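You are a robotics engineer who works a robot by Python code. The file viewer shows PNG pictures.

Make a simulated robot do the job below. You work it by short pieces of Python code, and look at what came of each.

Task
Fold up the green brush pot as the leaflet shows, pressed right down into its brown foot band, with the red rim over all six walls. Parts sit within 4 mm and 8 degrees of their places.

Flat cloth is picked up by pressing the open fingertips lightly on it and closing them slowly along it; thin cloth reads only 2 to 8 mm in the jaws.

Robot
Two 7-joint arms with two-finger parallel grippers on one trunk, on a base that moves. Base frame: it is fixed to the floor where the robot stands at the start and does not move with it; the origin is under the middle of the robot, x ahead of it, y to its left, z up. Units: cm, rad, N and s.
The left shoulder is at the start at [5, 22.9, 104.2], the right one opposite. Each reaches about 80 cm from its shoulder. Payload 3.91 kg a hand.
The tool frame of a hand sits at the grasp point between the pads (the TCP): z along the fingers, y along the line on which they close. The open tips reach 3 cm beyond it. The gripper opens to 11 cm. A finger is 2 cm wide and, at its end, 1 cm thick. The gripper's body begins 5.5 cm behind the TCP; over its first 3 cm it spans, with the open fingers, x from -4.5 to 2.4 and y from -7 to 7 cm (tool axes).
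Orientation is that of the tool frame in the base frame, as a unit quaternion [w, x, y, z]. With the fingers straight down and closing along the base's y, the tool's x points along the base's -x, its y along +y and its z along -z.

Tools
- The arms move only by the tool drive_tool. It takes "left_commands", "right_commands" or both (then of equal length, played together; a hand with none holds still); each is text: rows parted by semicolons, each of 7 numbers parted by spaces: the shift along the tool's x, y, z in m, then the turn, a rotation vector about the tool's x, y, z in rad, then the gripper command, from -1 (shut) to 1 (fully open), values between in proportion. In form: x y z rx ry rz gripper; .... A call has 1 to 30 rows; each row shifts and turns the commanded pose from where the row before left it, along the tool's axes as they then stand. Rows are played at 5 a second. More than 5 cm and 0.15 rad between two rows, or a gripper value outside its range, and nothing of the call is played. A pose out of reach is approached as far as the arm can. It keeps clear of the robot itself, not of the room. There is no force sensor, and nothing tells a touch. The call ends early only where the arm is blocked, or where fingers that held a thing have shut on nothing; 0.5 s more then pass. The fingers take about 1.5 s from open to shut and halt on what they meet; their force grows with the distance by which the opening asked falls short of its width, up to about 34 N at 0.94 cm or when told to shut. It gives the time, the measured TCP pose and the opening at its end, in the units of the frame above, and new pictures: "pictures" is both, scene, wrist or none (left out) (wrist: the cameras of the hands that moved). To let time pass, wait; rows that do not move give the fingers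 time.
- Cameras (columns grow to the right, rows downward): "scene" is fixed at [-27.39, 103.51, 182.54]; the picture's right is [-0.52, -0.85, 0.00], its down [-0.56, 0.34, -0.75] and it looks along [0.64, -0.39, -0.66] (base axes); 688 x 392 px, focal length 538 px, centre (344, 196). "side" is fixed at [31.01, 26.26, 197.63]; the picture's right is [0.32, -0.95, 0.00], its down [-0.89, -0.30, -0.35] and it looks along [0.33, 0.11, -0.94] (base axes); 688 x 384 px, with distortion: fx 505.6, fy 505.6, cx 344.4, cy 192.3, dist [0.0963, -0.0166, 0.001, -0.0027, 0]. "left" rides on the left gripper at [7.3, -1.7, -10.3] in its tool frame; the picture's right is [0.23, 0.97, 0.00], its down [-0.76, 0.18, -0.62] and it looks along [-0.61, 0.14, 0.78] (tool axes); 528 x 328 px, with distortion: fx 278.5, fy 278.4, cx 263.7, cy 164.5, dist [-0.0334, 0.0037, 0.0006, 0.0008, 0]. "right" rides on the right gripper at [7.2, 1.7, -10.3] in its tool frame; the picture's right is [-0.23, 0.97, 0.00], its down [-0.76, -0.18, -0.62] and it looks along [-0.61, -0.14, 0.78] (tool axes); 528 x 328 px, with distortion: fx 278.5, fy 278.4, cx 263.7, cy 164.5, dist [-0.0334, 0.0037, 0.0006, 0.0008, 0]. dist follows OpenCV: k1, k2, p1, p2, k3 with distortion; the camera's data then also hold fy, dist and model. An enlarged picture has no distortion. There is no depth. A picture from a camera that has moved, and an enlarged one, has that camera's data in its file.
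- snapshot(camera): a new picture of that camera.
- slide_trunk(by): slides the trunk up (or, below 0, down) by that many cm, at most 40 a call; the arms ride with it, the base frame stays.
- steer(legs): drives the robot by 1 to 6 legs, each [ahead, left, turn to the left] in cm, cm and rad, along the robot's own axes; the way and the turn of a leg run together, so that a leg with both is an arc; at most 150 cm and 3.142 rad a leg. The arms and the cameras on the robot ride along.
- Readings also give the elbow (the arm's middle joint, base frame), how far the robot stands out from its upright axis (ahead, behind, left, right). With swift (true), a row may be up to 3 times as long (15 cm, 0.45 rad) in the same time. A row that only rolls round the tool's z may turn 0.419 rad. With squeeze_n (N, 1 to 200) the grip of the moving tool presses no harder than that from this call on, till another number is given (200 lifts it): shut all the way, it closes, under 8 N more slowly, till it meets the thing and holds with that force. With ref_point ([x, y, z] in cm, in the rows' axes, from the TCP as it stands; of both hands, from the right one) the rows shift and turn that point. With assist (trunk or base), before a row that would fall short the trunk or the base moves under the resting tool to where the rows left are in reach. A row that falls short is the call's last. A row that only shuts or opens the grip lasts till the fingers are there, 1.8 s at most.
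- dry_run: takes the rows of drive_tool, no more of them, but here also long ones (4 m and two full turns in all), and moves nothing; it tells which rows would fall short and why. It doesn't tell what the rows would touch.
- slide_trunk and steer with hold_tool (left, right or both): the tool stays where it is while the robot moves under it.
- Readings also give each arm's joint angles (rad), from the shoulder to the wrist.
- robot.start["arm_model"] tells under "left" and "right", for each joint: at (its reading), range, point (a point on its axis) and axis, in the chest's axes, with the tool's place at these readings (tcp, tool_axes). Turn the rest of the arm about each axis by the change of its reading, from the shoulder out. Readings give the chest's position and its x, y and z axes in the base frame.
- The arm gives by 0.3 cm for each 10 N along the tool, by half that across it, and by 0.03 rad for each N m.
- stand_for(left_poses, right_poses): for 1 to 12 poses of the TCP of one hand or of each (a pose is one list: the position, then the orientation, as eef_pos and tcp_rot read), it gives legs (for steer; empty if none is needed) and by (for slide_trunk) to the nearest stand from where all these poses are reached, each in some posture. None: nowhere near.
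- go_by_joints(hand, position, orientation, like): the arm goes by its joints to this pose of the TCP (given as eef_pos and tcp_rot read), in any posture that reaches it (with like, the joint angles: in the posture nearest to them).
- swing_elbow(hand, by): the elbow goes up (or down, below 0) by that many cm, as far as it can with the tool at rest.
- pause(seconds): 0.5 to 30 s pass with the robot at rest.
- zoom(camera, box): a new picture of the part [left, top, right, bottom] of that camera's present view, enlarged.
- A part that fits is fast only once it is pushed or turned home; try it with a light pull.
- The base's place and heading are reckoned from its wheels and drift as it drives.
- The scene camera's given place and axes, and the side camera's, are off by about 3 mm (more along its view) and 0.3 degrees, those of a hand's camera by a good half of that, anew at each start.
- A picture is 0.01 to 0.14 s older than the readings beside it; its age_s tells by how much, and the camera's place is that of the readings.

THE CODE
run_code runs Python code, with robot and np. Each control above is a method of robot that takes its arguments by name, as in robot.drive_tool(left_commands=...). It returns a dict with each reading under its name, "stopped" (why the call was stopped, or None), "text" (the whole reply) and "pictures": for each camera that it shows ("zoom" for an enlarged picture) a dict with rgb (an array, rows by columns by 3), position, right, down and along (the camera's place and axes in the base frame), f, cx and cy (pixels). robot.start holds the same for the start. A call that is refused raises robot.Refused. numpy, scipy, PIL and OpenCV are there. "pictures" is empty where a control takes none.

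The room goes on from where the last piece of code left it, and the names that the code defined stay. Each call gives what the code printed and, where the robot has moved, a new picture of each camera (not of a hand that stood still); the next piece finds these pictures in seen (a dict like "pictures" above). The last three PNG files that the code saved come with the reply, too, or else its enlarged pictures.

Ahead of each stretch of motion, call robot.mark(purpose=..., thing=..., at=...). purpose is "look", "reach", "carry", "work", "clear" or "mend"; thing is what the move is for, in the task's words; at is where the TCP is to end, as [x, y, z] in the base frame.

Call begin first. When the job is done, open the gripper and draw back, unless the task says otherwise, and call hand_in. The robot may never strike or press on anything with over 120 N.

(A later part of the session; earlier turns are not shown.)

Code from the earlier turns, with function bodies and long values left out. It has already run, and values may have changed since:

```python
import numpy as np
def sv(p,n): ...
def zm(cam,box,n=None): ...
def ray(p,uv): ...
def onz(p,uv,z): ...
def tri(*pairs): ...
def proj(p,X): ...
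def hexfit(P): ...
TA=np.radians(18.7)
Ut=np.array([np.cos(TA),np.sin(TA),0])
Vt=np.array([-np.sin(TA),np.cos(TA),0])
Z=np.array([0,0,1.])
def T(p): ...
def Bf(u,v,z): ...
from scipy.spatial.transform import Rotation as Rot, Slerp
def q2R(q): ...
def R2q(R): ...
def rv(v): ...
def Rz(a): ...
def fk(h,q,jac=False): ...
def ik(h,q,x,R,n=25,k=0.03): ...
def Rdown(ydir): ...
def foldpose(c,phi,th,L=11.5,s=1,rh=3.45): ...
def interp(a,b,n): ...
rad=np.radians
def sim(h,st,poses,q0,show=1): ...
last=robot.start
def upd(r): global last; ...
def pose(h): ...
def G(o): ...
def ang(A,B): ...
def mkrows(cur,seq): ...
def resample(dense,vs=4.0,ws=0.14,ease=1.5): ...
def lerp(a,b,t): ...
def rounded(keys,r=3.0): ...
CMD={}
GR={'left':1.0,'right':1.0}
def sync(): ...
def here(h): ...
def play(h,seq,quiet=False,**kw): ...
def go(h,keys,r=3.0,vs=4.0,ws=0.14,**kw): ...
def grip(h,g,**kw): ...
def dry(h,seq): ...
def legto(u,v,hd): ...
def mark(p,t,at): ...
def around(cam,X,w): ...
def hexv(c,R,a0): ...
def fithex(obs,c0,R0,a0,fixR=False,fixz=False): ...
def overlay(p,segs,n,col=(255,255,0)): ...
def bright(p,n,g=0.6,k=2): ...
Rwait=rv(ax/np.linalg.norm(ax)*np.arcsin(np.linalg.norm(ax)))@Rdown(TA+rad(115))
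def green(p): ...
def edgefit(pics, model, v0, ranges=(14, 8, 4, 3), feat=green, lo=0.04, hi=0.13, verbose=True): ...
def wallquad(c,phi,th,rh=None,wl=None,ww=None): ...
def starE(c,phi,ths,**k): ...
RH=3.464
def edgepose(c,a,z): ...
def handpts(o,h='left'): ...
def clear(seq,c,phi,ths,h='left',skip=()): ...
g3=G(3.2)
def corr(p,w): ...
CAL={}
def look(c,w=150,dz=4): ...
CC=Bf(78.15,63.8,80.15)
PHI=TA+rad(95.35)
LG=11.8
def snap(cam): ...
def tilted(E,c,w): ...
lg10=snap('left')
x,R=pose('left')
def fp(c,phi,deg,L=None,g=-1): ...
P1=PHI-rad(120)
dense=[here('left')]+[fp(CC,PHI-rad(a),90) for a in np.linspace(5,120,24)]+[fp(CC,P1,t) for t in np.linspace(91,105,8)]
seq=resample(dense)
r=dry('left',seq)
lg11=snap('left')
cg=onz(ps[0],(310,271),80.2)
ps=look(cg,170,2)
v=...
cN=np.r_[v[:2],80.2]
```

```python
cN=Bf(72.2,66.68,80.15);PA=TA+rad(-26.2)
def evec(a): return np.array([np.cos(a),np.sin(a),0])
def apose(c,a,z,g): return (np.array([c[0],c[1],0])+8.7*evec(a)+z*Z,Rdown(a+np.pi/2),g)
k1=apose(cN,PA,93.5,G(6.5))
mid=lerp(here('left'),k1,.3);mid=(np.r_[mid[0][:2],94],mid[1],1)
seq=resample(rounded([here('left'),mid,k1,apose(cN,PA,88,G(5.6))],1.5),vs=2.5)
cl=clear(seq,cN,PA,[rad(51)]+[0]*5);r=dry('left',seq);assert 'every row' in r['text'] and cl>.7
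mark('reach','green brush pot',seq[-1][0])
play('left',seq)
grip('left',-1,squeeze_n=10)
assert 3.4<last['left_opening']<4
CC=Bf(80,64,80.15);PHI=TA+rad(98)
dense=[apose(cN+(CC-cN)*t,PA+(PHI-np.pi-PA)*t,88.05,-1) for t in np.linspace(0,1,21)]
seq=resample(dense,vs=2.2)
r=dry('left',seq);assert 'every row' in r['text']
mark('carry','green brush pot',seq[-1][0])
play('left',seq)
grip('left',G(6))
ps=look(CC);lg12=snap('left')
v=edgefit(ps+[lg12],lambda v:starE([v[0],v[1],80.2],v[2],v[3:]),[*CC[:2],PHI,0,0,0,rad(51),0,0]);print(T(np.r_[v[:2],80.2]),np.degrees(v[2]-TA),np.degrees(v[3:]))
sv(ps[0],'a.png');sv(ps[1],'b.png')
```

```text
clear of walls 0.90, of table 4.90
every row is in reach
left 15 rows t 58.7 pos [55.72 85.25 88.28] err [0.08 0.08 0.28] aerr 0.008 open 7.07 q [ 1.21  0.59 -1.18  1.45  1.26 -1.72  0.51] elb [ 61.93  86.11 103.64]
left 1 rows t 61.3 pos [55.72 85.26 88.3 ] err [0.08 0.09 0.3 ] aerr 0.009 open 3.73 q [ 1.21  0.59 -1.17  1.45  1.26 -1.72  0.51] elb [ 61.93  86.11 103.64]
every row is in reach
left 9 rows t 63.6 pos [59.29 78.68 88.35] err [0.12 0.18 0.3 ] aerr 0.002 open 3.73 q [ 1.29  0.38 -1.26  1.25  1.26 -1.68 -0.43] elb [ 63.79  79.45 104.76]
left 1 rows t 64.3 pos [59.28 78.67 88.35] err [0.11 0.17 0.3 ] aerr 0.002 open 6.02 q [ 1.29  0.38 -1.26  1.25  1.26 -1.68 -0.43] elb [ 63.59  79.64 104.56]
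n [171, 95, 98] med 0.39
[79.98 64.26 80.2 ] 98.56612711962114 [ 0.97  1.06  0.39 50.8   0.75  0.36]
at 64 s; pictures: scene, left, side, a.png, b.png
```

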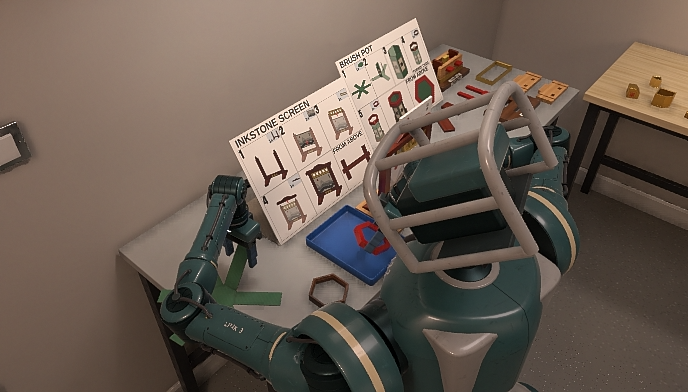

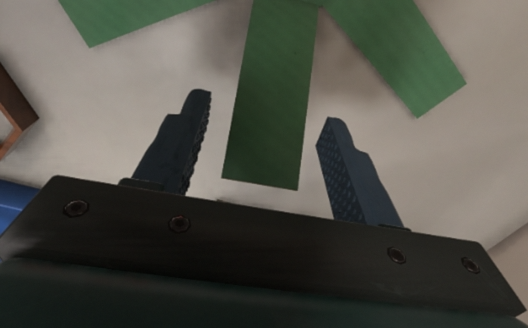

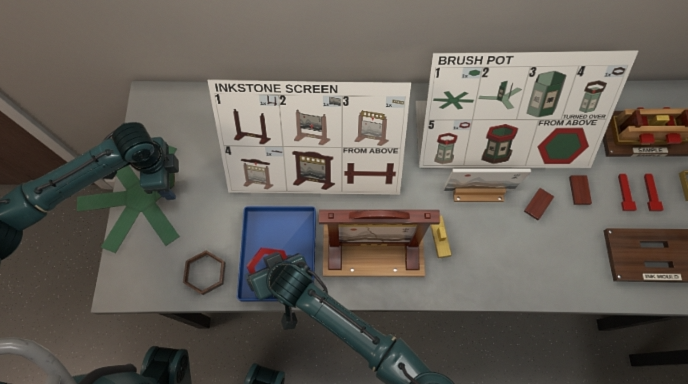

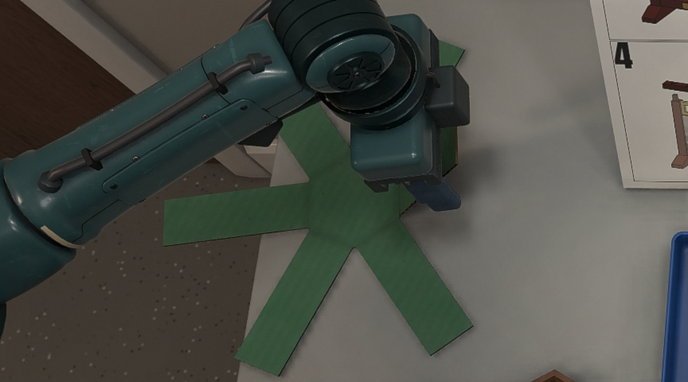

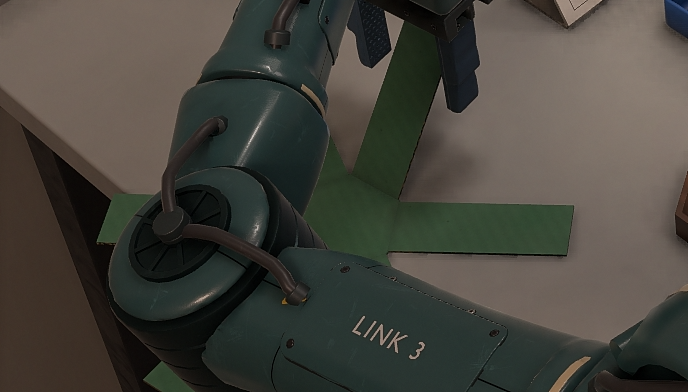

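```python
CMD['left']=(CMD['left'][0]+np.array([.05,.1,.18]),CMD['left'][1])
CC=Bf(80.0,64.25,80.15);PHI=TA+rad(98.5)
THS=[0,0,0,rad(51),0,0]
h0=here('left');k2=foldpose(CC,PHI,rad(35),L=16)+(g3,)
k1=lerp(h0,k2,.12);k1=(h0[0]+4*evec(PHI)+[0,0,2.5],k1[1],h0[2])
seq=resample(rounded([h0,k1,k2,foldpose(CC,PHI,0,L=15.2)+(g3,)],2))
cl=clear(seq,CC,PHI,THS);r=dry('left',seq+[fp(CC,PHI,t,L=11.5) for t in (0,20,40,60,80,105)]);assert 'every row' in r['text'] and cl>.7
mark('reach','green brush pot',foldpose(CC,PHI,0)[0])
play('left',seq)
ps=look(CC);lg13z=zm('left',[124,0,404,174],'c.png')
v=edgefit(ps,lambda v:starE([v[0],v[1],80.2],v[2],v[3:]),[*CC[:2],PHI]+THS);print(T(np.r_[v[:2],80.2]),np.degrees(v[2]-TA),np.degrees(v[3:]))
sv(ps[0],'a.png');sv(ps[1],'b.png')
```

```text
clear of walls 1.01, of table 5.56
every row is in reach
left 19 rows t 68.6 pos [ 46.6  103.11  80.12] err [-0.05  0.02 -0.03] aerr 0.006 open 3.34 q [ 0.38  0.82 -0.38  0.79  2.54 -1.59 -0.39] elb [47.32 95.23 92.5 ]
n [252, 226] med 0.18
[79.94 64.24 80.2 ] 98.45988637884305 [ 1.06  1.35  1.04 50.81  0.07  0.37]
at 69 s; pictures: scene, left, side, c.png, a.png, b.png
```

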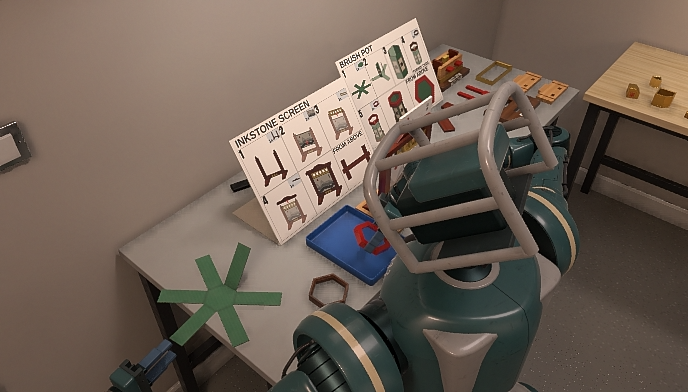

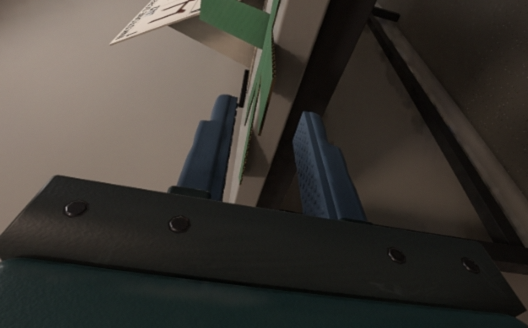

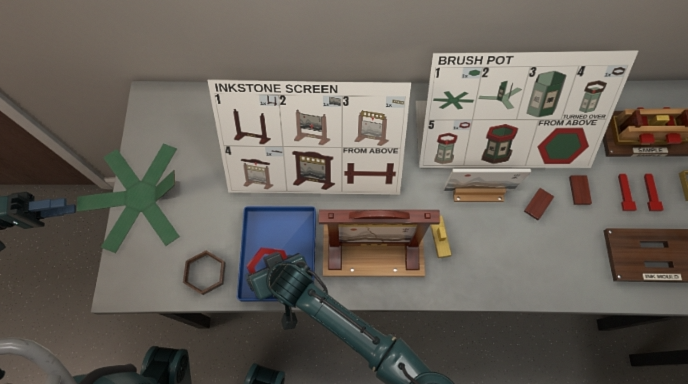

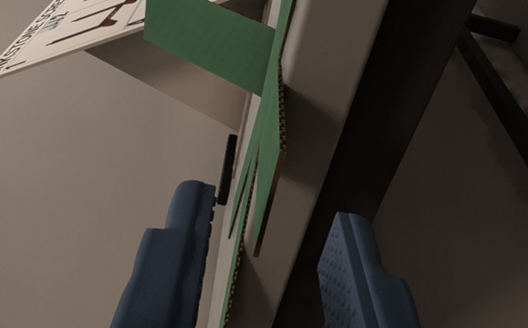

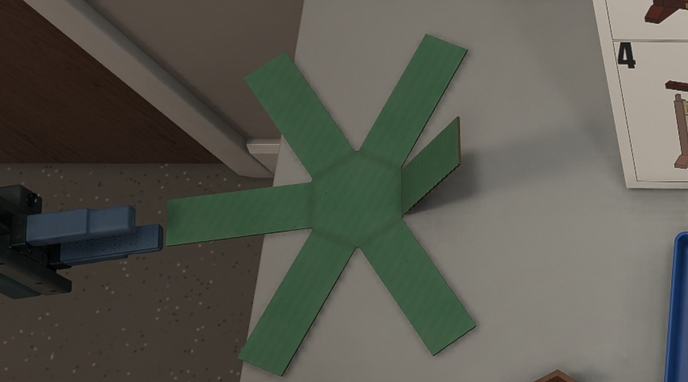

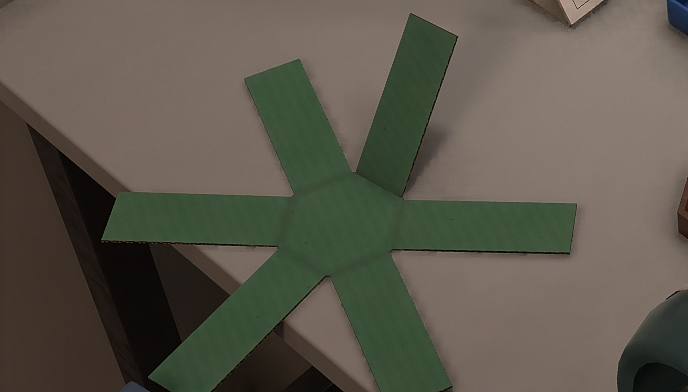

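```python
CC=Bf(79.95,64.24,80.15);PHI=TA+rad(98.46);LG=11.5;SB=8.5
def gpose(c,phi,tB,rho,o):
    e=evec(phi);tB=rad(tB);rho=rad(rho)
    O=c+RH*e+SB*(np.cos(tB)*e+np.sin(tB)*Z)+0.05*(np.sin(tB)*e-np.cos(tB)*Z)
    z=-(np.sin(rho)*e+np.cos(rho)*Z);y=np.cos(rho)*e-np.sin(rho)*Z
    return (O-3*z-o/2*y,np.stack([np.cross(y,z),y,z],1),G(o))
def closing(tA,tB):
    O=np.array([RH+SB*np.cos(rad(tB)),SB*np.sin(rad(tB))]);A=np.array([-RH-11*np.cos(rad(tA)),11*np.sin(rad(tA))]);d=A-O;D=np.linalg.norm(d)
    rho=np.degrees(np.arctan2(d[1],-d[0])-np.arcsin(min(1,2.5/D)));o=np.sqrt(max(D*D-6.25,0))
    if tA>90+rho:
        A=np.array([-RH-SB*np.cos(rad(tA)),SB*np.sin(rad(tA))]);d=A-O;rho=np.degrees(np.arctan2(d[1],-d[0]));o=np.linalg.norm(d)
    return rho,o+.2
for tA in (51,60,70,80,90,100,107): print(tA,closing(tA,np.interp(tA,[51,80],[119,107.5])))
def hdpose(P,dirdeg,tilt,s):
    ei=evec(TA+rad(dirdeg));t=rad(tilt);z=np.sin(t)*ei-np.cos(t)*Z;lo=-np.cos(t)*ei-np.sin(t)*Z;y=s*lo
    return (P-5.2*lo-2.92*z,np.stack([np.cross(y,z),y,z],1),-1)
def cloud(p,h,o=None):
    P=handpts((p[2]+1)*5.5 if o is None else o,h)
    W=np.array([[4.8*np.cos(a),4.8*np.sin(a),z] for a in np.linspace(0,6.28,13) for z in (-13,-16,-19,-22,-24)])
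    P=np.r_[P,W]
    if h=='right': P=np.r_[P,hexv([0,0,3.3],5,0),hexv([0,0,3.3],4.3,np.pi/6)]
    return P@p[1].T+p[0]
from scipy.spatial.distance import cdist
LP=[gpose(CC,PHI,*a) for a in [(100,-10,.1),(112,22,11),(119,22,11),(119,-8,11),(108,0,2)]]
print(clear([lerp(a,b,t) for a,b in zip(LP[:3],LP[1:4]) for t in np.linspace(0,1,8)],CC,PHI,THS,skip=(0,)))
HP=CC+12.7*evec(PHI+rad(120))+[0,0,.1]
CMD['right']=pose('right')
for dd,tl,s in [(38,55,1),(38,55,-1),(20,55,1),(20,55,-1)]:
    p=hdpose(HP,dd,tl,s);Cr=cloud(p,'right',8.55)
    print(dd,tl,s,'hands',np.array([cdist(Cr,cloud(l,'left')).min() for l in LP]),'band',cdist(Cr,np.r_[hexv(Bf(61.2,46.7,82.1),5,TA),hexv(Bf(61.2,46.7,82.1),4.3,TA+np.pi/6)]).min().round(1),'turn',ang(p[1],CMD['right'][1]).round(2))
    dry('right',[(p[0]+[0,0,5],p[1],-1),p])
    sim('right',(24.4,53.9,-11.2,112),[('hd',(Rz(-TA)@p[0],Rz(-TA)@p[1]))],last['right_joint angles'])
dry('left',[fp(CC,PHI,t) for t in (0,20,40,60,80,100)]+LP);
```

```text
51 (np.float64(-8.256425309399262), np.float64(9.668774634282755))
60 (np.float64(-4.281022545729687), np.float64(8.815309263436546))
70 (np.float64(-0.5587715186023609), np.float64(7.755700061860532))
80 (np.float64(2.0484217781636014), np.float64(6.575565020291539))
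90 (np.float64(5.016794502731599), np.float64(4.8082738598814085))
100 (np.float64(5.214048533298377), np.float64(3.1080241729448033))
107 (np.float64(0.6679102602454349), np.float64(2.0869694237794176))
clear of walls 1.00, of table 5.84
0.9978019707769923
38 55 1 hands [4.55 5.96 5.58 2.89 4.72] band 1.6 turn 1.87
every row is in reach
hd [ 1.21  0.29 -1.69  1.84  0.35 -0.84 -0.46] err 0.00 marg 0.26 elbow [ 51.23  18.16 101.15]
38 55 -1 hands [4.59 5.96 5.58 1.23 4.72] band 1.7 turn 1.39
every row is in reach
hd [ 0.72  0.22 -1.17  1.84  0.34 -1.01  2.1 ] err 0.00 marg 0.30 elbow [44.37 21.51 89.55]
20 55 1 hands [4.34 5.73 5.29 3.32 4.71] band 1.6 turn 1.65
every row is in reach
hd [ 1.25  0.16 -1.76  1.84  0.24 -1.17 -0.11] err 0.00 marg 0.26 elbow [ 52.91  21.7  101.95]
20 55 -1 hands [4.31 5.73 5.29 2.59 4.71] band 1.5 turn 1.64
every row is in reach
hd [ 0.55  0.05 -1.08  1.84 -0.05 -1.25  2.25] err 0.00 marg 0.27 elbow [41.5  27.3  85.96]
every row is in reach
at 69 s; pictures: scene, side
```

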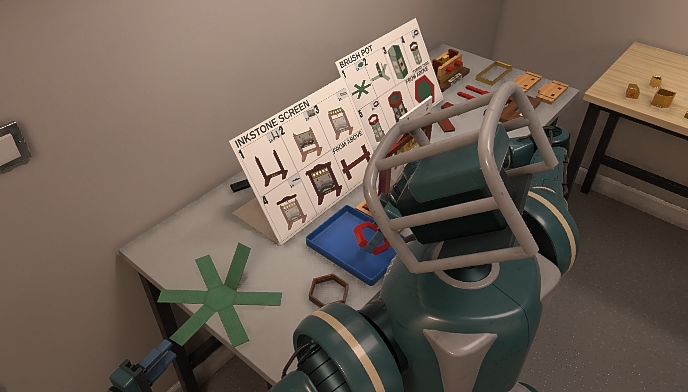

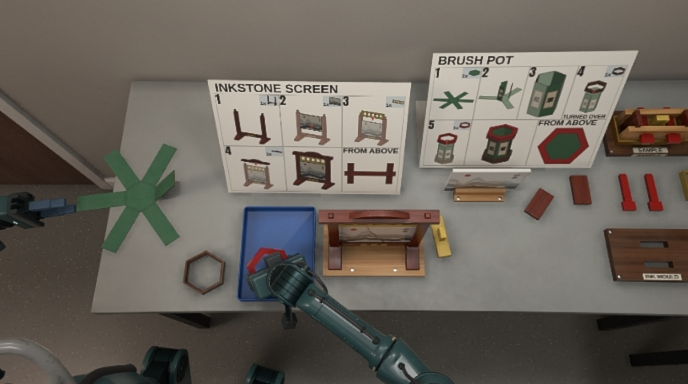

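```python
def play2(sl,sr_,**kw):
    n=max(len(sl),len(sr_));sl=sl+[sl[-1]]*(n-len(sl));sr_=sr_+[sr_[-1]]*(n-len(sr_));assert n<=30
    a=dict(left_commands='; '.join(mkrows(CMD['left'],sl)),right_commands='; '.join(mkrows(CMD['right'],sr_)))
    t=robot.dry_run(**a)['text'];print(t);assert 'every row' in t
    r=upd(robot.drive_tool(**a,**kw));bad=r.get('stopped')
    for h,s in (('left',sl),('right',sr_)):
        CMD[h]=s[-1][:2];GR[h]=s[-1][2];x,R=pose(h)
        print(h,n,'rows t',r['clock'],'pos',x,'err',x-CMD[h][0],'aerr %.3f'%ang(R,CMD[h][1]),'open',r[h+'_opening'],'q',np.array(r[h+'_joint angles']),'elb',T(np.array(r[h+'_elbow'])))
        bad=bad or np.linalg.norm(x-CMD[h][0])>2
    if bad: print(r['text']);sync();raise RuntimeError('stopped')
HP=CC+13.0*evec(PHI+rad(120))+[0,0,.1];HD=hdpose(HP,28,53,1)
h0=here('right');k1=lerp(h0,HD,.45);k1=(np.r_[k1[0][:2],92.5],k1[1],-1)
sr_=resample(rounded([h0,k1,(HD[0]+[0,0,5],HD[1],-1),(HD[0]+[0,0,1.2],HD[1],-1)],3),vs=3)
Call=np.concatenate([cloud(p,'right',8.55) for p in sr_]);CT=Call@np.stack([Ut,Vt,Z],1)
print('low over tray',CT[CT[:,1]<40,2].min(),'screen',cdist(CT,[[u,20.5,z] for u in (65,68) for z in range(80,106)]).min(),'band',cdist(Call,hexv(Bf(61.2,46.7,82.1),5,TA)).min())
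mark('reach','green brush pot',fp(CC,PHI,0)[0])
go('left',[fp(CC+[0,0,.05],PHI,0,g=G(1.6))],vs=2)
grip('left',-1,squeeze_n=12)
sl=resample([fp(CC+[0,0,.05+.05*t/100],PHI,t) for t in np.linspace(0,100,31)],ws=.12)
mark('work','green brush pot',sl[-1][0])
play2(sl,sr_)
ps=look(CC-3*Ut-2*Vt);sv(ps[0],'a.png');sv(ps[1],'b.png')
```

```text
low over tray 84.53944041440286 screen 3.0682593537959515 band 3.067060930393894
left 4 rows t 69.9 pos [48.14 99.73 80.28] err [-0.16 -0.07  0.08] aerr 0.008 open 1.81 q [ 0.34  0.77 -0.32  0.91  2.48 -1.49 -0.34] elb [47.08 93.98 91.31]
left 1 rows t 71.0 pos [48.16 99.71 80.25] err [-0.14 -0.09  0.05] aerr 0.005 open 0.08 q [ 0.34  0.77 -0.32  0.91  2.48 -1.49 -0.34] elb [47.08 93.98 91.31]
every row is in reach
left 17 rows t 74.8 pos [54.58 87.77 91.47] err [ 0.12 -0.02 -0.11] aerr 0.003 open 0.07 q [ 1.33  0.6  -1.26  1.44  1.28 -1.87  1.12] elb [ 62.4   86.38 106.27]
right 17 rows t 74.8 pos [48.88 76.05 87.43] err [ 0.25 -0.09  0.07] aerr 0.003 open 8.55 q [ 1.51  0.17 -1.95  1.86  0.37 -0.96 -0.  ] elb [ 54.49  21.12 109.42]
at 75 s; pictures: scene, right, left, side, a.png, b.png
```

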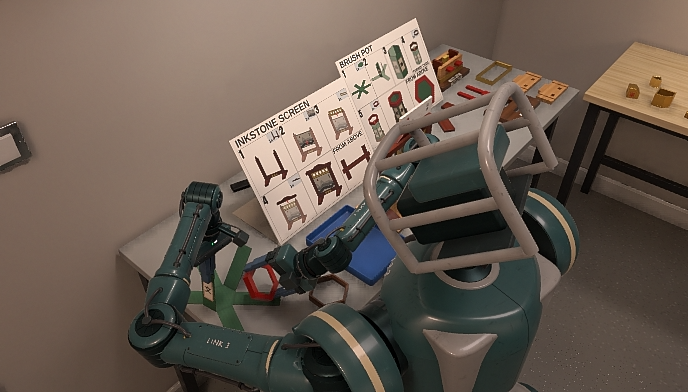

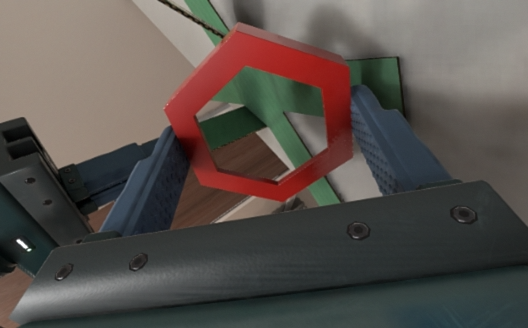

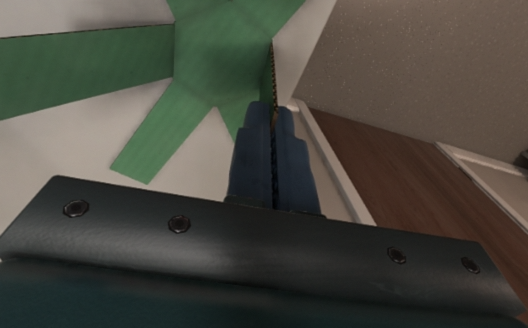

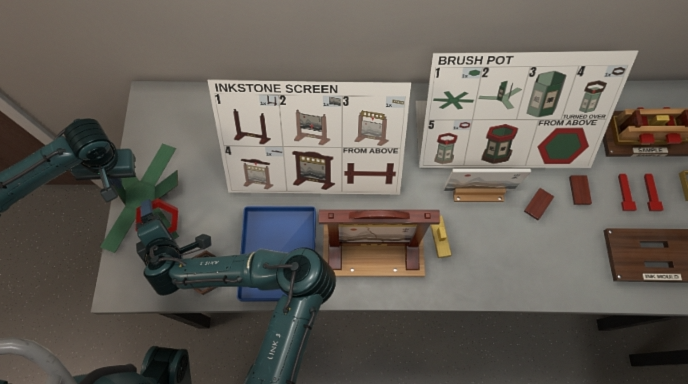

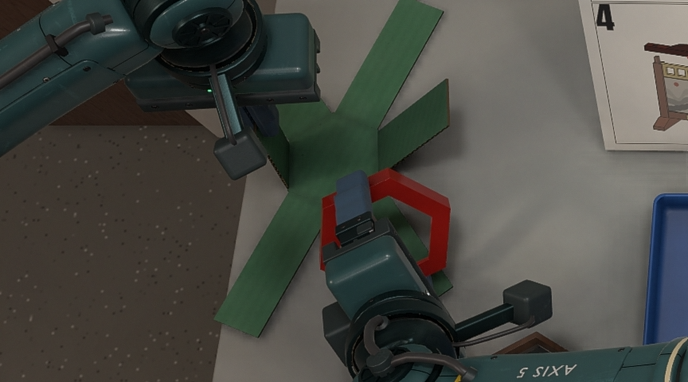

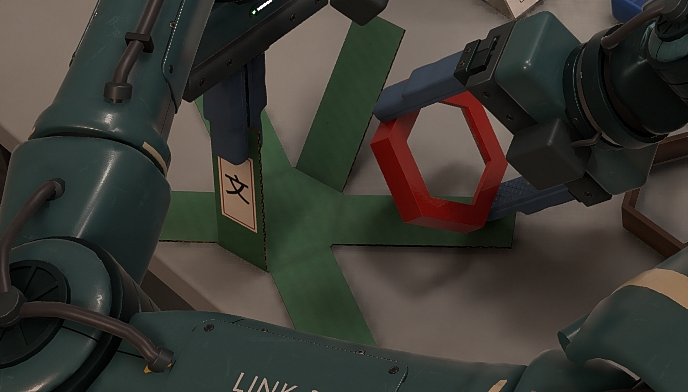

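```python
HD=hdpose(HP,28,53,1)
mark('work','green brush pot',HD[0])
go('right',[(HD[0]+[0,0,-.35],HD[1],-1)],vs=.7)
rz=zm('right',[280,20,460,132],'a.png');around_=around('scene',HP,60);sv(around_,'b.png')
lg14=snap('left')
v=edgefit([lg14],lambda v:starE([v[0],v[1],80.15],v[2],[None,0,0,v[3],0,0]),[*CC[:2],PHI,rad(51)]);print(T(np.r_[v[:2],80.2]),np.degrees(v[2]-TA),np.degrees(v[3:]))
dry('left',LP);
```

```text
right 4 rows t 75.9 pos [48.92 75.99 86.17] err [ 0.29 -0.15  0.36] aerr 0.004 open 8.54 q [ 1.48  0.17 -1.96  1.84  0.33 -0.95  0.01] elb [ 54.62  21.4  108.23]
n [79] med 0.11
[80.14 64.39 80.2 ] 98.74999310507954 [45.37]
every row is in reach
at 76 s; pictures: scene, right, side, a.png, b.png
```

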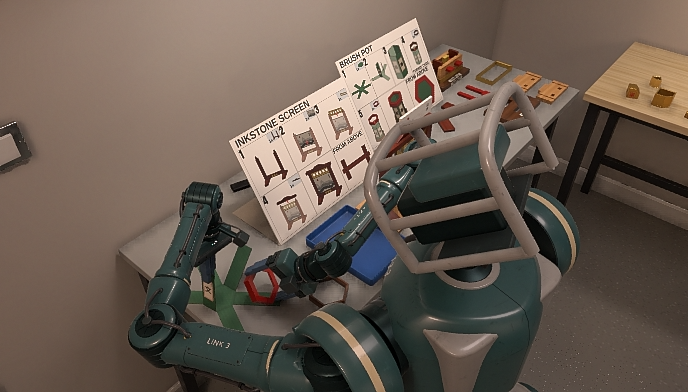

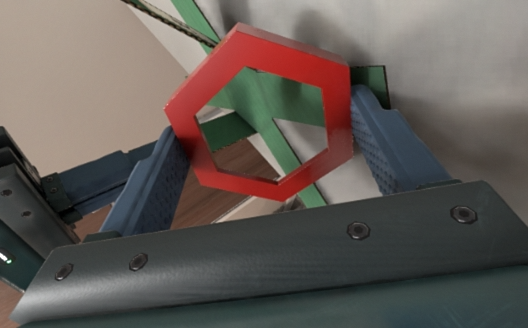

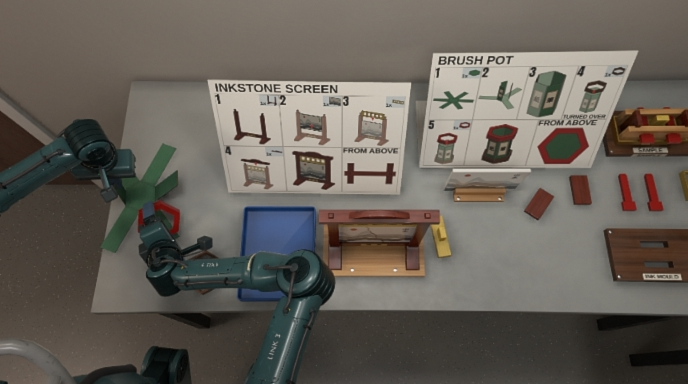

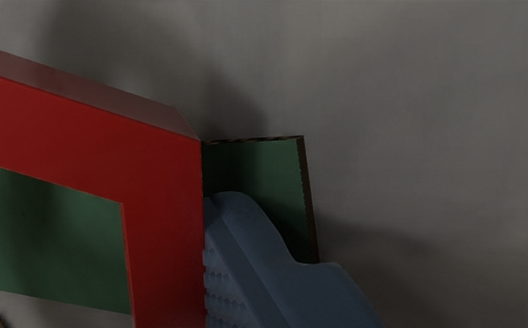

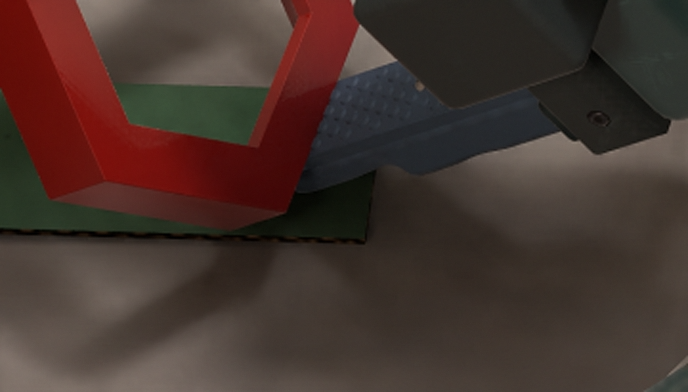

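```python
ps=look(CC)
v=edgefit(ps,lambda v:starE([v[0],v[1],80.2],v[2],[None,0,0,v[3],0,0]),[*CC[:2],PHI,rad(51)]);print(T(np.r_[v[:2],80.2]),np.degrees(v[2]-TA),np.degrees(v[3:]))
assert abs(np.degrees(v[3])-51)<2
x,R=CMD['left'];CG=x+R[:,2]*LG-RH*evec(PHI);print(T(CG))
par=[(100,-10,1.4),(100,-8,2.2),(101,-4,3.2),(102,1,4.2),(103,6,5.2),(104,11,6.2),(105,15,7.2),(106,19,8.2),(107,22,9.2),(108,23,10.2),(110,23,11),(112,23,11),(115,23,11),(117,22,11),(118,20,11)]
seq=[gpose(CG,PHI,*a) for a in par]
cN=np.r_[v[:2],80.2];cl=clear(seq,cN,v[2],THS,skip=(0,));r=dry('left',seq);assert 'every row' in r['text'] and cl>.8
mark('work','green brush pot',seq[-1][0])
play('left',seq,squeeze_n=200)
ps=look(CC);sv(ps[0],'a.png');sv(ps[1],'b.png')
```

```text
n [143, 94] med 0.46
[80.02 64.37 80.2 ] 98.58493669498898 [46.03]
Traceback (most recent call last):
  File "code43", line 4, in <module>
    assert abs(np.degrees(v[3])-51)<2
           ^^^^^^^^^^^^^^^^^^^^^^^^^^
AssertionError
at 76 s; pictures: 178_zoom.png, 180_zoom.png
```

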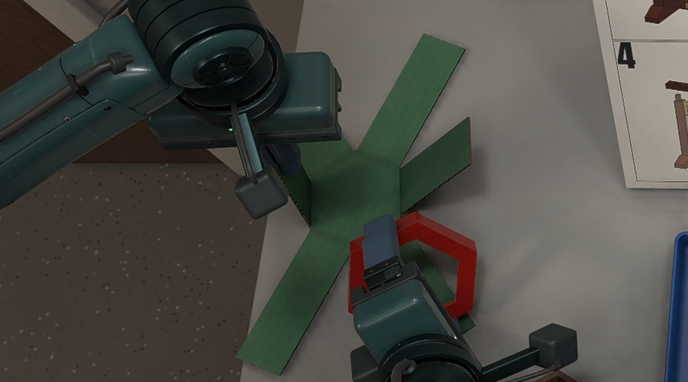

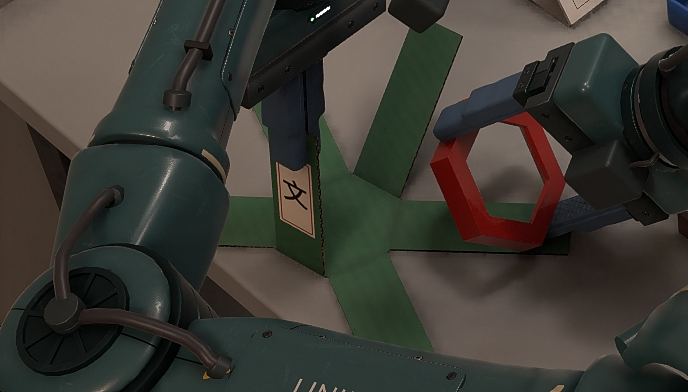

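```python
THS=[0,0,0,v[3],0,0]
x,R=CMD['left'];CG=x+R[:,2]*LG-RH*evec(PHI);print(T(CG))
par=[(100,-10,1.4),(100,-8,2.2),(101,-4,3.2),(102,0,4.2),(103,4,5.2),(104,8,6.2),(105,11,7.2),(106,14,8.2),(108,16,9.2),(110,17,10.2),(112,17,11),(115,17,11),(118,16,11),(119,15,11)]
seq=[gpose(CG,PHI,*a) for a in par]
cN=np.r_[v[:2],80.2];cl=clear(seq,cN,v[2],THS,skip=(0,));r=dry('left',seq+[gpose(CG,PHI,124,12,11),gpose(CG,PHI,124,-8,11)]);assert 'every row' in r['text'] and cl>.8
mark('work','green brush pot',seq[-1][0])
play('left',seq,squeeze_n=200)
ps=look(CC);sv(ps[0],'a.png');sv(ps[1],'b.png');lg15=snap('left')
v=edgefit(ps+[lg15],lambda v:starE([v[0],v[1],80.2],v[2],[None,0,0,v[3],0,0]),[*CC[:2],PHI,rad(46)]);print(T(np.r_[v[:2],80.2]),np.degrees(v[2]-TA),np.degrees(v[3:]))
```

```text
[79.95 64.24 80.25]
clear of walls 2.45, of table 7.35
every row is in reach
left 14 rows t 78.9 pos [57.53 82.   92.21] err [0.05 0.1  0.18] aerr 0.009 open 11.01 q [ 1.23  0.62 -1.11  1.48  1.39 -1.55  1.12] elb [ 61.71  87.   103.98]
n [125, 119, 123] med 0.55
[80.   64.38 80.2 ] 98.61984047906176 [45.42]
at 79 s; pictures: scene, left, side, a.png, b.png
```

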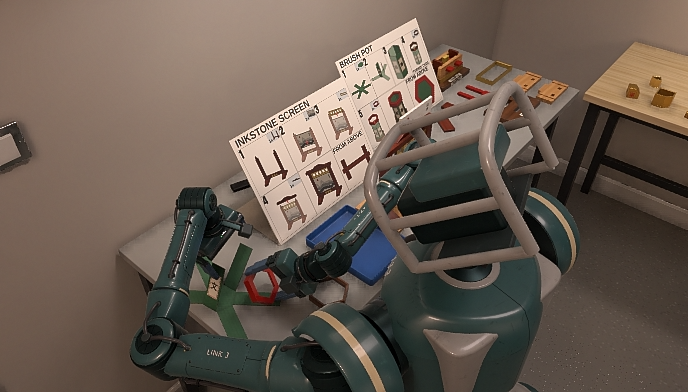

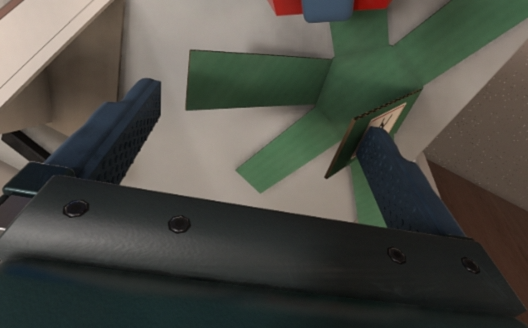

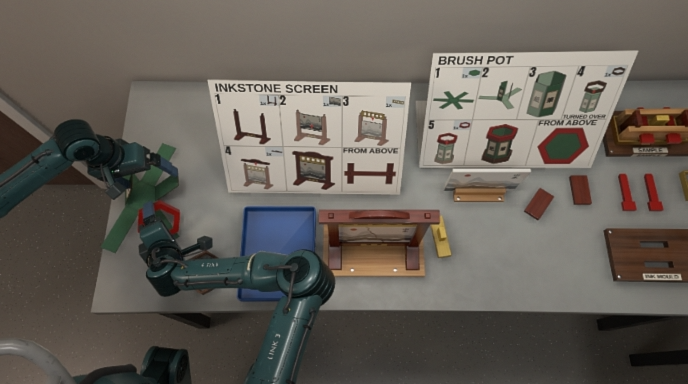

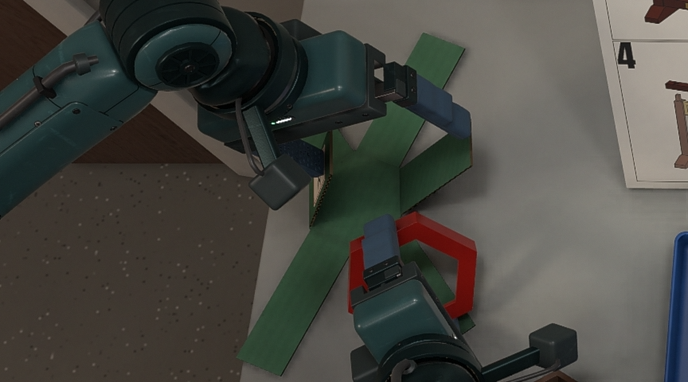

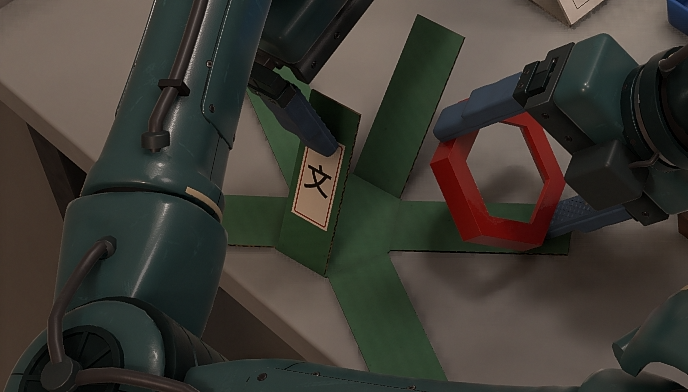

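```python
e=evec(PHI);hh=np.cross(Z,e)
v=edgefit([lg15],lambda v:starE([v[0],v[1],80.15],v[2],[None,0,0,v[3],0,0]),[*CC[:2],PHI,rad(46)]);print(T(np.r_[v[:2],80.2]),np.degrees(v[2]-TA),np.degrees(v[3:]))
cL=np.r_[v[:2],80.15];QA=wallquad(cL,v[2]+np.pi,v[3]);x,R=pose('left')
print('A tips tool',(QA[1:3]-x)@R)
for uv,s in [((353,118),1.9),((325,177),-1.9)]:
    o,d=ray(lg15,uv);X=o+d*((cL+s*hh-o)@hh)/(d@hh);q=X-cL-RH*e;print('B tip tool',(X-x)@R,'ang',np.degrees(np.arctan2(q[2],q@e)),np.hypot(q[2],q@e))
for a in [(121,8),(123,8),(123,4),(123,0),(123,-8),(124,4),(124,-8)]:
    p=gpose(CG,PHI,*a,11);print(a,(QA[1:3].mean(0)-p[0]-(x-CMD['left'][0]))@p[1],'hands',cdist(cloud(pose('right')+(-1,),'right',8.55),cloud(p,'left')).min())
```

```text
n [123] med 0.47
[80.05 64.43 80.2 ] 98.57858410025744 [45.81]
A tips tool [[ 1.88 -4.55  5.58]
 [-1.92 -4.57  5.59]]
B tip tool [1.84 3.96 1.61] ang 119.43154996392643 10.863492597167822
B tip tool [-1.96  3.99  1.59] ang 119.14965753265218 10.840023951475128
(121, 8) [-0.06 -4.6   4.12] hands 4.060213028393886
(123, 8) [-0.06 -4.37  3.93] hands 3.8774256201177884
(123, 4) [-0.06 -4.41  3.24] hands 3.3425180212200982
(123, 0) [-0.06 -4.4   2.55] hands 3.024295149428381
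(123, -8) [-0.06 -4.25  1.17] hands 2.865671239948773
(124, 4) [-0.06 -4.29  3.15] hands 3.286852480774453
(124, -8) [-0.06 -4.11  1.11] hands 2.8201844641146803
at 79 s; pictures: none, as the robot has not moved
```

```python
seq=[gpose(CG,PHI,*a,11) for a in [(120,12),(121,8),(121.5,3),(121.5,-2),(121.5,-6),(121,-9)]]
tAs=np.linspace(46,106,121);tBs=np.interp(tAs,[46,106],[121,106]);cl_=np.array([closing(a,b) for a,b in zip(tAs,tBs)])
for o in list(np.arange(10.2,2.9,-.6))+[2.55]:
    i=np.argmin(abs(cl_[:,1]-o));seq.append(gpose(CG,PHI,tBs[i],cl_[i,0],o));print(round(o,2),tAs[i],round(tBs[i],1),cl_[i])
r=dry('left',seq);assert 'every row' in r['text']
mark('work','green brush pot',seq[-1][0])
play('left',seq)
ps=look(CC);sv(ps[1],'b.png');lg16=snap('left');lg16z=zm('left',[174,40,354,152],'a.png');zm('right',[60,20,340,194],'c.png');
```

```text
10.2 46.0 121.0 [-10.65  10.1 ]
9.6 51.0 119.8 [-8.01  9.58]
9.0 56.0 118.5 [-5.46  9.03]
8.4 61.5 117.1 [-2.77  8.39]
7.8 66.5 115.9 [-0.45  7.79]
7.2 71.0 114.8 [1.49 7.22]
6.6 75.5 113.6 [3.26 6.63]
6.0 80.0 112.5 [4.82 6.02]
5.4 84.5 111.4 [6.08 5.38]
4.8 88.5 110.4 [6.83 4.79]
4.2 92.5 109.4 [7.1  4.17]
3.6 96.0 108.5 [6.7 3.6]
3.0 101.0 107.2 [4.64 2.99]
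2.55 105.0 106.2 [1.22 2.55]
every row is in reach
left 20 rows t 84.0 pos [55.15 86.41 91.33] err [-0.02 -0.   -0.12] aerr 0.007 open 2.57 q [ 1.29  0.67 -1.21  1.5   1.35 -1.72  1.12] elb [ 61.31  87.99 105.69]
at 84 s; pictures: scene, left, side, b.png, a.png, c.png
```

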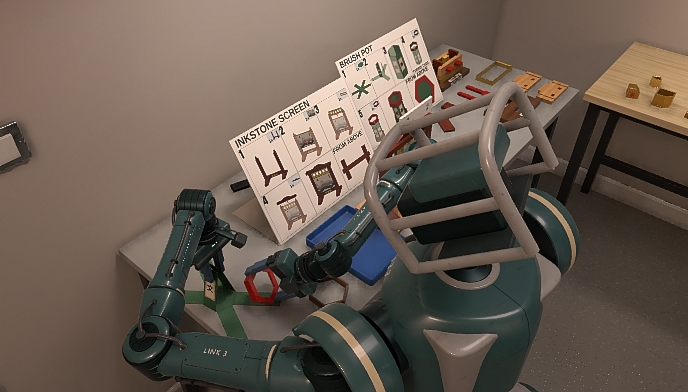

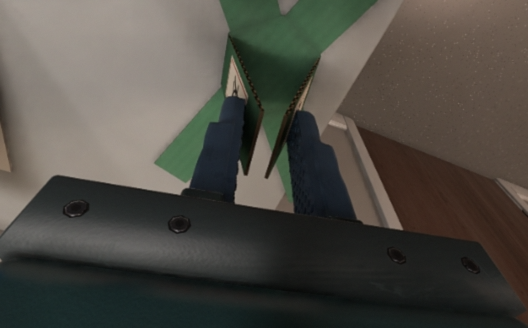

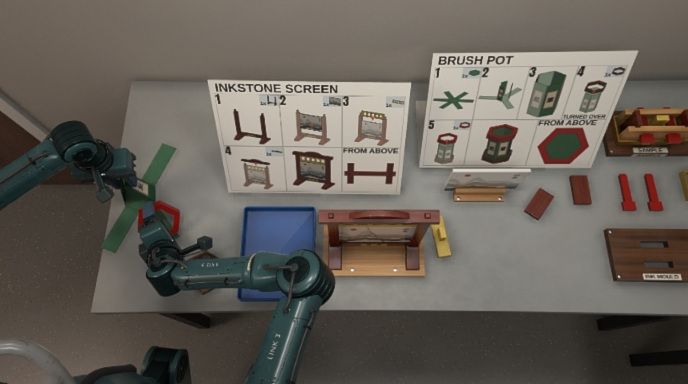

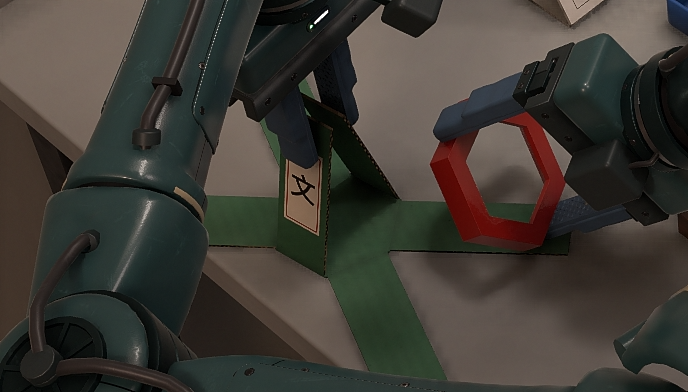

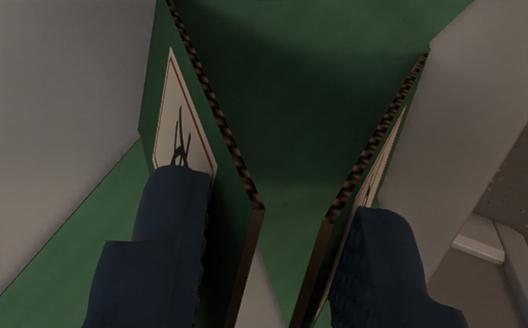

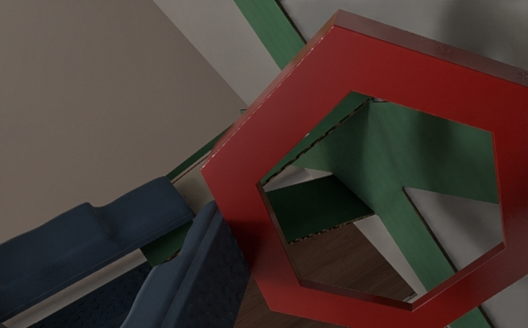

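```python
p=gpose(CG,PHI,107.7,0,1.9)
mark('work','green brush pot',p[0])
play('left',[(p[0]+[0,0,.05],p[1],-1),(p[0]+[0,0,.05],p[1],-1)],squeeze_n=20)
lg17=snap('left');lg17z=zm('left',[174,70,354,182],'a.png');ps=look(CC);sv(ps[1],'b.png')
print(robot.snapshot(camera='left')['text'])
```

```text
left 2 rows t 84.9 pos [55.2  86.48 91.34] err [ 0.06  0.02 -0.07] aerr 0.005 open 1.68 q [ 1.3   0.65 -1.22  1.48  1.34 -1.73  1.12] elb [ 61.77  87.47 105.91]
taken
at 85 s; pictures: scene, left, side, a.png, b.png
```

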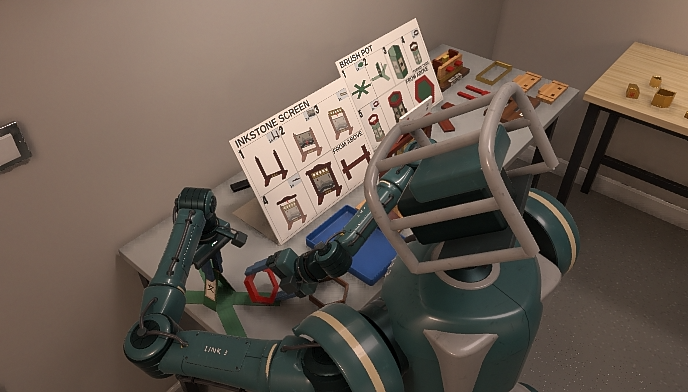

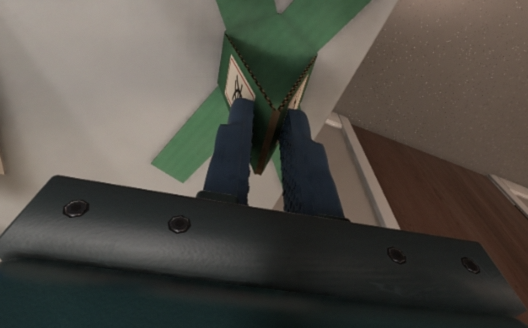

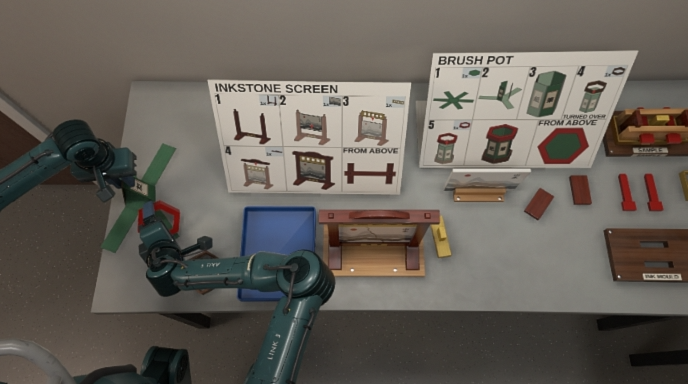

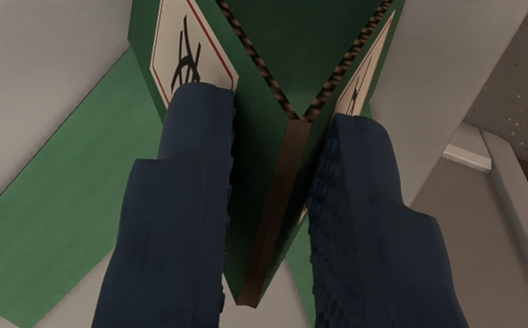

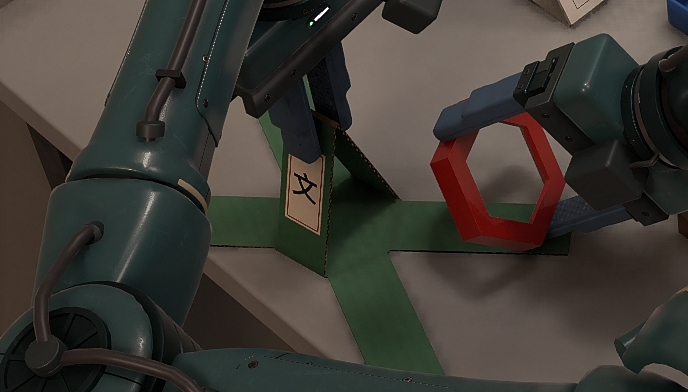

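```python
WAIT=(Bf(59,30,89.5),Rwait,-1)
k1=lerp(WAIT,HD,.45);k1=(np.r_[k1[0][:2],92.5],k1[1],-1)
seq=resample(rounded([here('right'),(HD[0]+[0,0,2],HD[1],-1),(HD[0]+[0,0,4.5]-3*evec(TA+rad(50)),HD[1],-1),k1,WAIT],1.5),vs=3.5)
Call=np.concatenate([cloud(p,'right',8.55) for p in seq]);print('hands',cdist(Call,cloud(here('left'),'left',1.7)).min())
r=dry('right',seq);assert 'every row' in r['text']
mark('clear','green brush pot',WAIT[0])
play('right',seq);print(last['left_opening'])
lg17=snap('left');ps=look(CC)
v=edgefit([lg17],lambda v:starE([v[0],v[1],80.15],v[2],[None,0,0,None,0,0]),[*CC[:2],PHI]);print('left',T(np.r_[v[:2],80.2]),np.degrees(v[2]-TA));x,R=pose('left');print('in tool',(np.r_[v[:2],80.15]-x)@R,T(x))
v=edgefit(ps,lambda v:starE([v[0],v[1],80.2],v[2],[None,0,0,None,0,0]),[*CC[:2],PHI]);print('fixed',T(np.r_[v[:2],80.2]),np.degrees(v[2]-TA));print('in tool',(np.r_[v[:2],80.15]-x)@R)
Bc=Bf(61.2,46.7,81)
b1=corr(around('side',Bc,90),CAL['side']);b2=corr(around('scene',Bc,80),CAL['scene']);b3=around('right',Bc,170)
bright(b1,'a.png',k=1);bright(b2,'b.png',k=1);bright(b3,'c.png',k=1)
```

```text
hands 3.208485948319372
every row is in reach
right 16 rows t 88.6 pos [46.6  47.02 89.33] err [ 0.33 -0.31 -0.17] aerr 0.005 open 8.55 q [ 1.46  1.16 -1.67  2.27  1.32 -0.96  0.52] elb [ 33.33   0.69 110.2 ]
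1.68
n [50] med 0.08
left [80.11 64.46 80.2 ] 98.75391055618856
in tool [-0.09  0.26 11.19] [80.07 64.24 91.34]
n [131, 91] med 0.42
fixed [80.08 64.44 80.2 ] 98.63757305553838
in tool [-0.05  0.25 11.19]
at 89 s; pictures: scene, right, side, a.png, b.png, c.png
```

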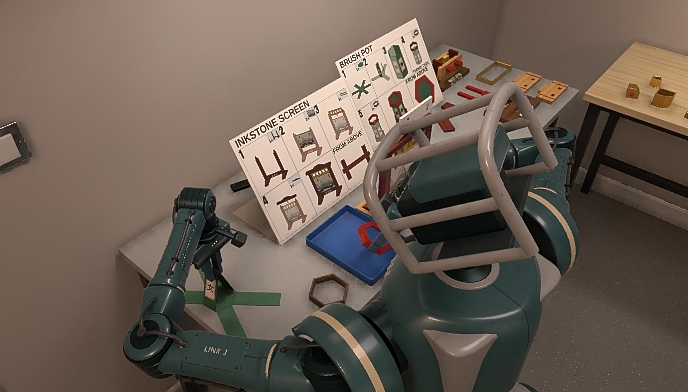

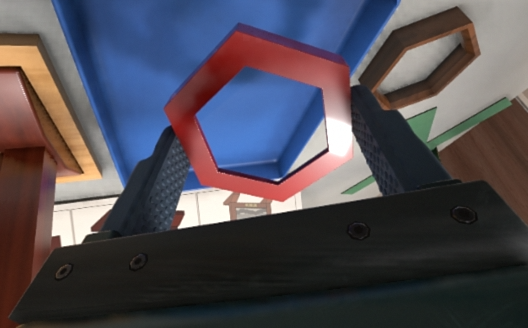

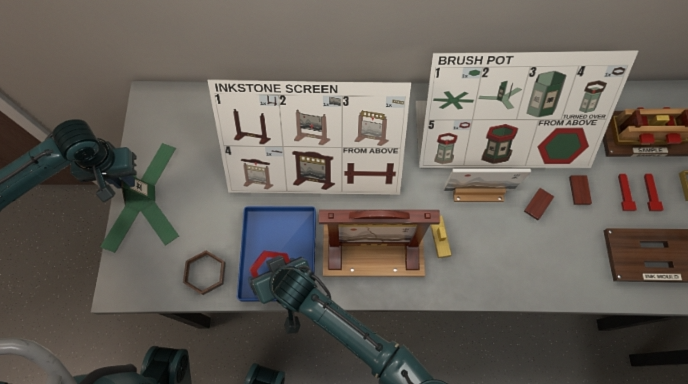

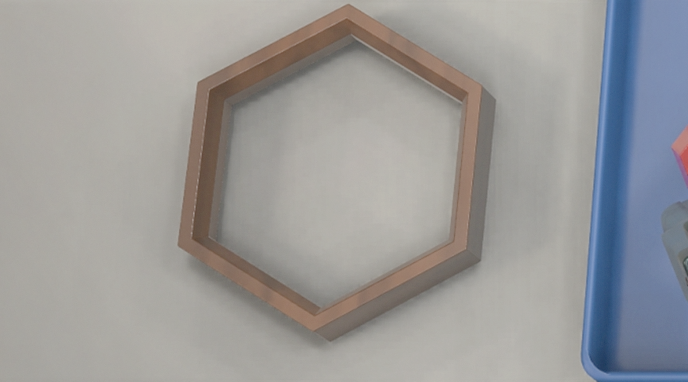

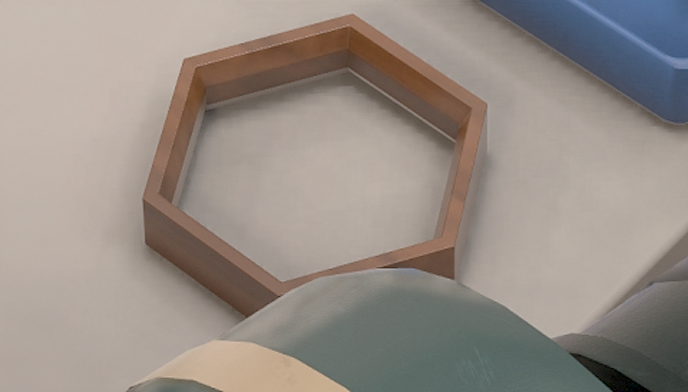

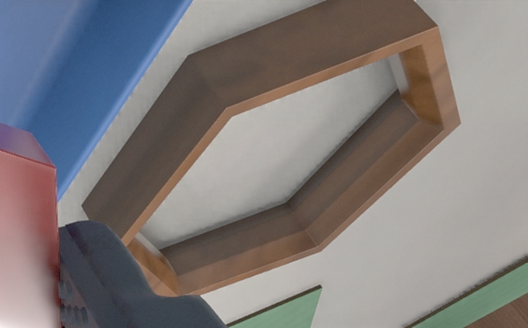

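```python
x,R=pose('left')
for uv,s in [((300,120),1.85),((246,305),-1.95)]:
    o,d=ray(lg17z,uv);o=(o-x)@R;d=d@R;print('apex',o+d*(s-o[0])/d[0])
c0=Bf(61.2,46.7,82.1)
fithex([(b1,[(348,4),(482,85),(467,248),(313,330),(178,245),(198,82)])],c0,4.965,TA,True,True)
fithex([(b2,[(184,59),(352,14),(487,104),(454,246),(278,294),(143,198)])],c0,4.965,TA,True,True)
fithex([(b3,[(227,108),(437,26),(460,124),(319,252)])],c0,4.965,TA,True)
fithex([(b3,[(81,207),(189,55)])],c0-[0,0,2],4.965,TA,True)
fithex([(b3,[(287,203),(398,89)])],Bf(61.2,46.7,80),4.2,TA,False,True)
ss=corr(snap('side'),CAL['side']);sc=corr(snap('scene'),CAL['scene'])
t1=corr(zm('side',[225,195,295,234],'a.png'),CAL['side']);t2=corr(zm('scene',[290,215,360,255],'b.png'),CAL['scene'])
```

```text
apex [1.85 0.22 0.87]
apex [-1.95  0.22  0.88]
c [42.87 63.97 82.1 ] T [61.12 46.85 82.1 ] R 4.965 AF 8.600 vertex 18.42 rms 0.87
c [42.85 63.93 82.1 ] T [61.08 46.82 82.1 ] R 4.965 AF 8.600 vertex 18.42 rms 0.62
c [42.87 63.72 82.04] T [61.04 46.62 82.04] R 4.965 AF 8.600 vertex 18.15 rms 0.59
c [42.77 63.41 80.36] T [60.84 46.35 80.36] R 4.965 AF 8.600 vertex 18.62 rms 0.00
c [42.96 64.08 80.  ] T [61.24 46.93 80.  ] R 4.377 AF 7.581 vertex 18.90 rms 0.00
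at 89 s; pictures: a.png, b.png
```

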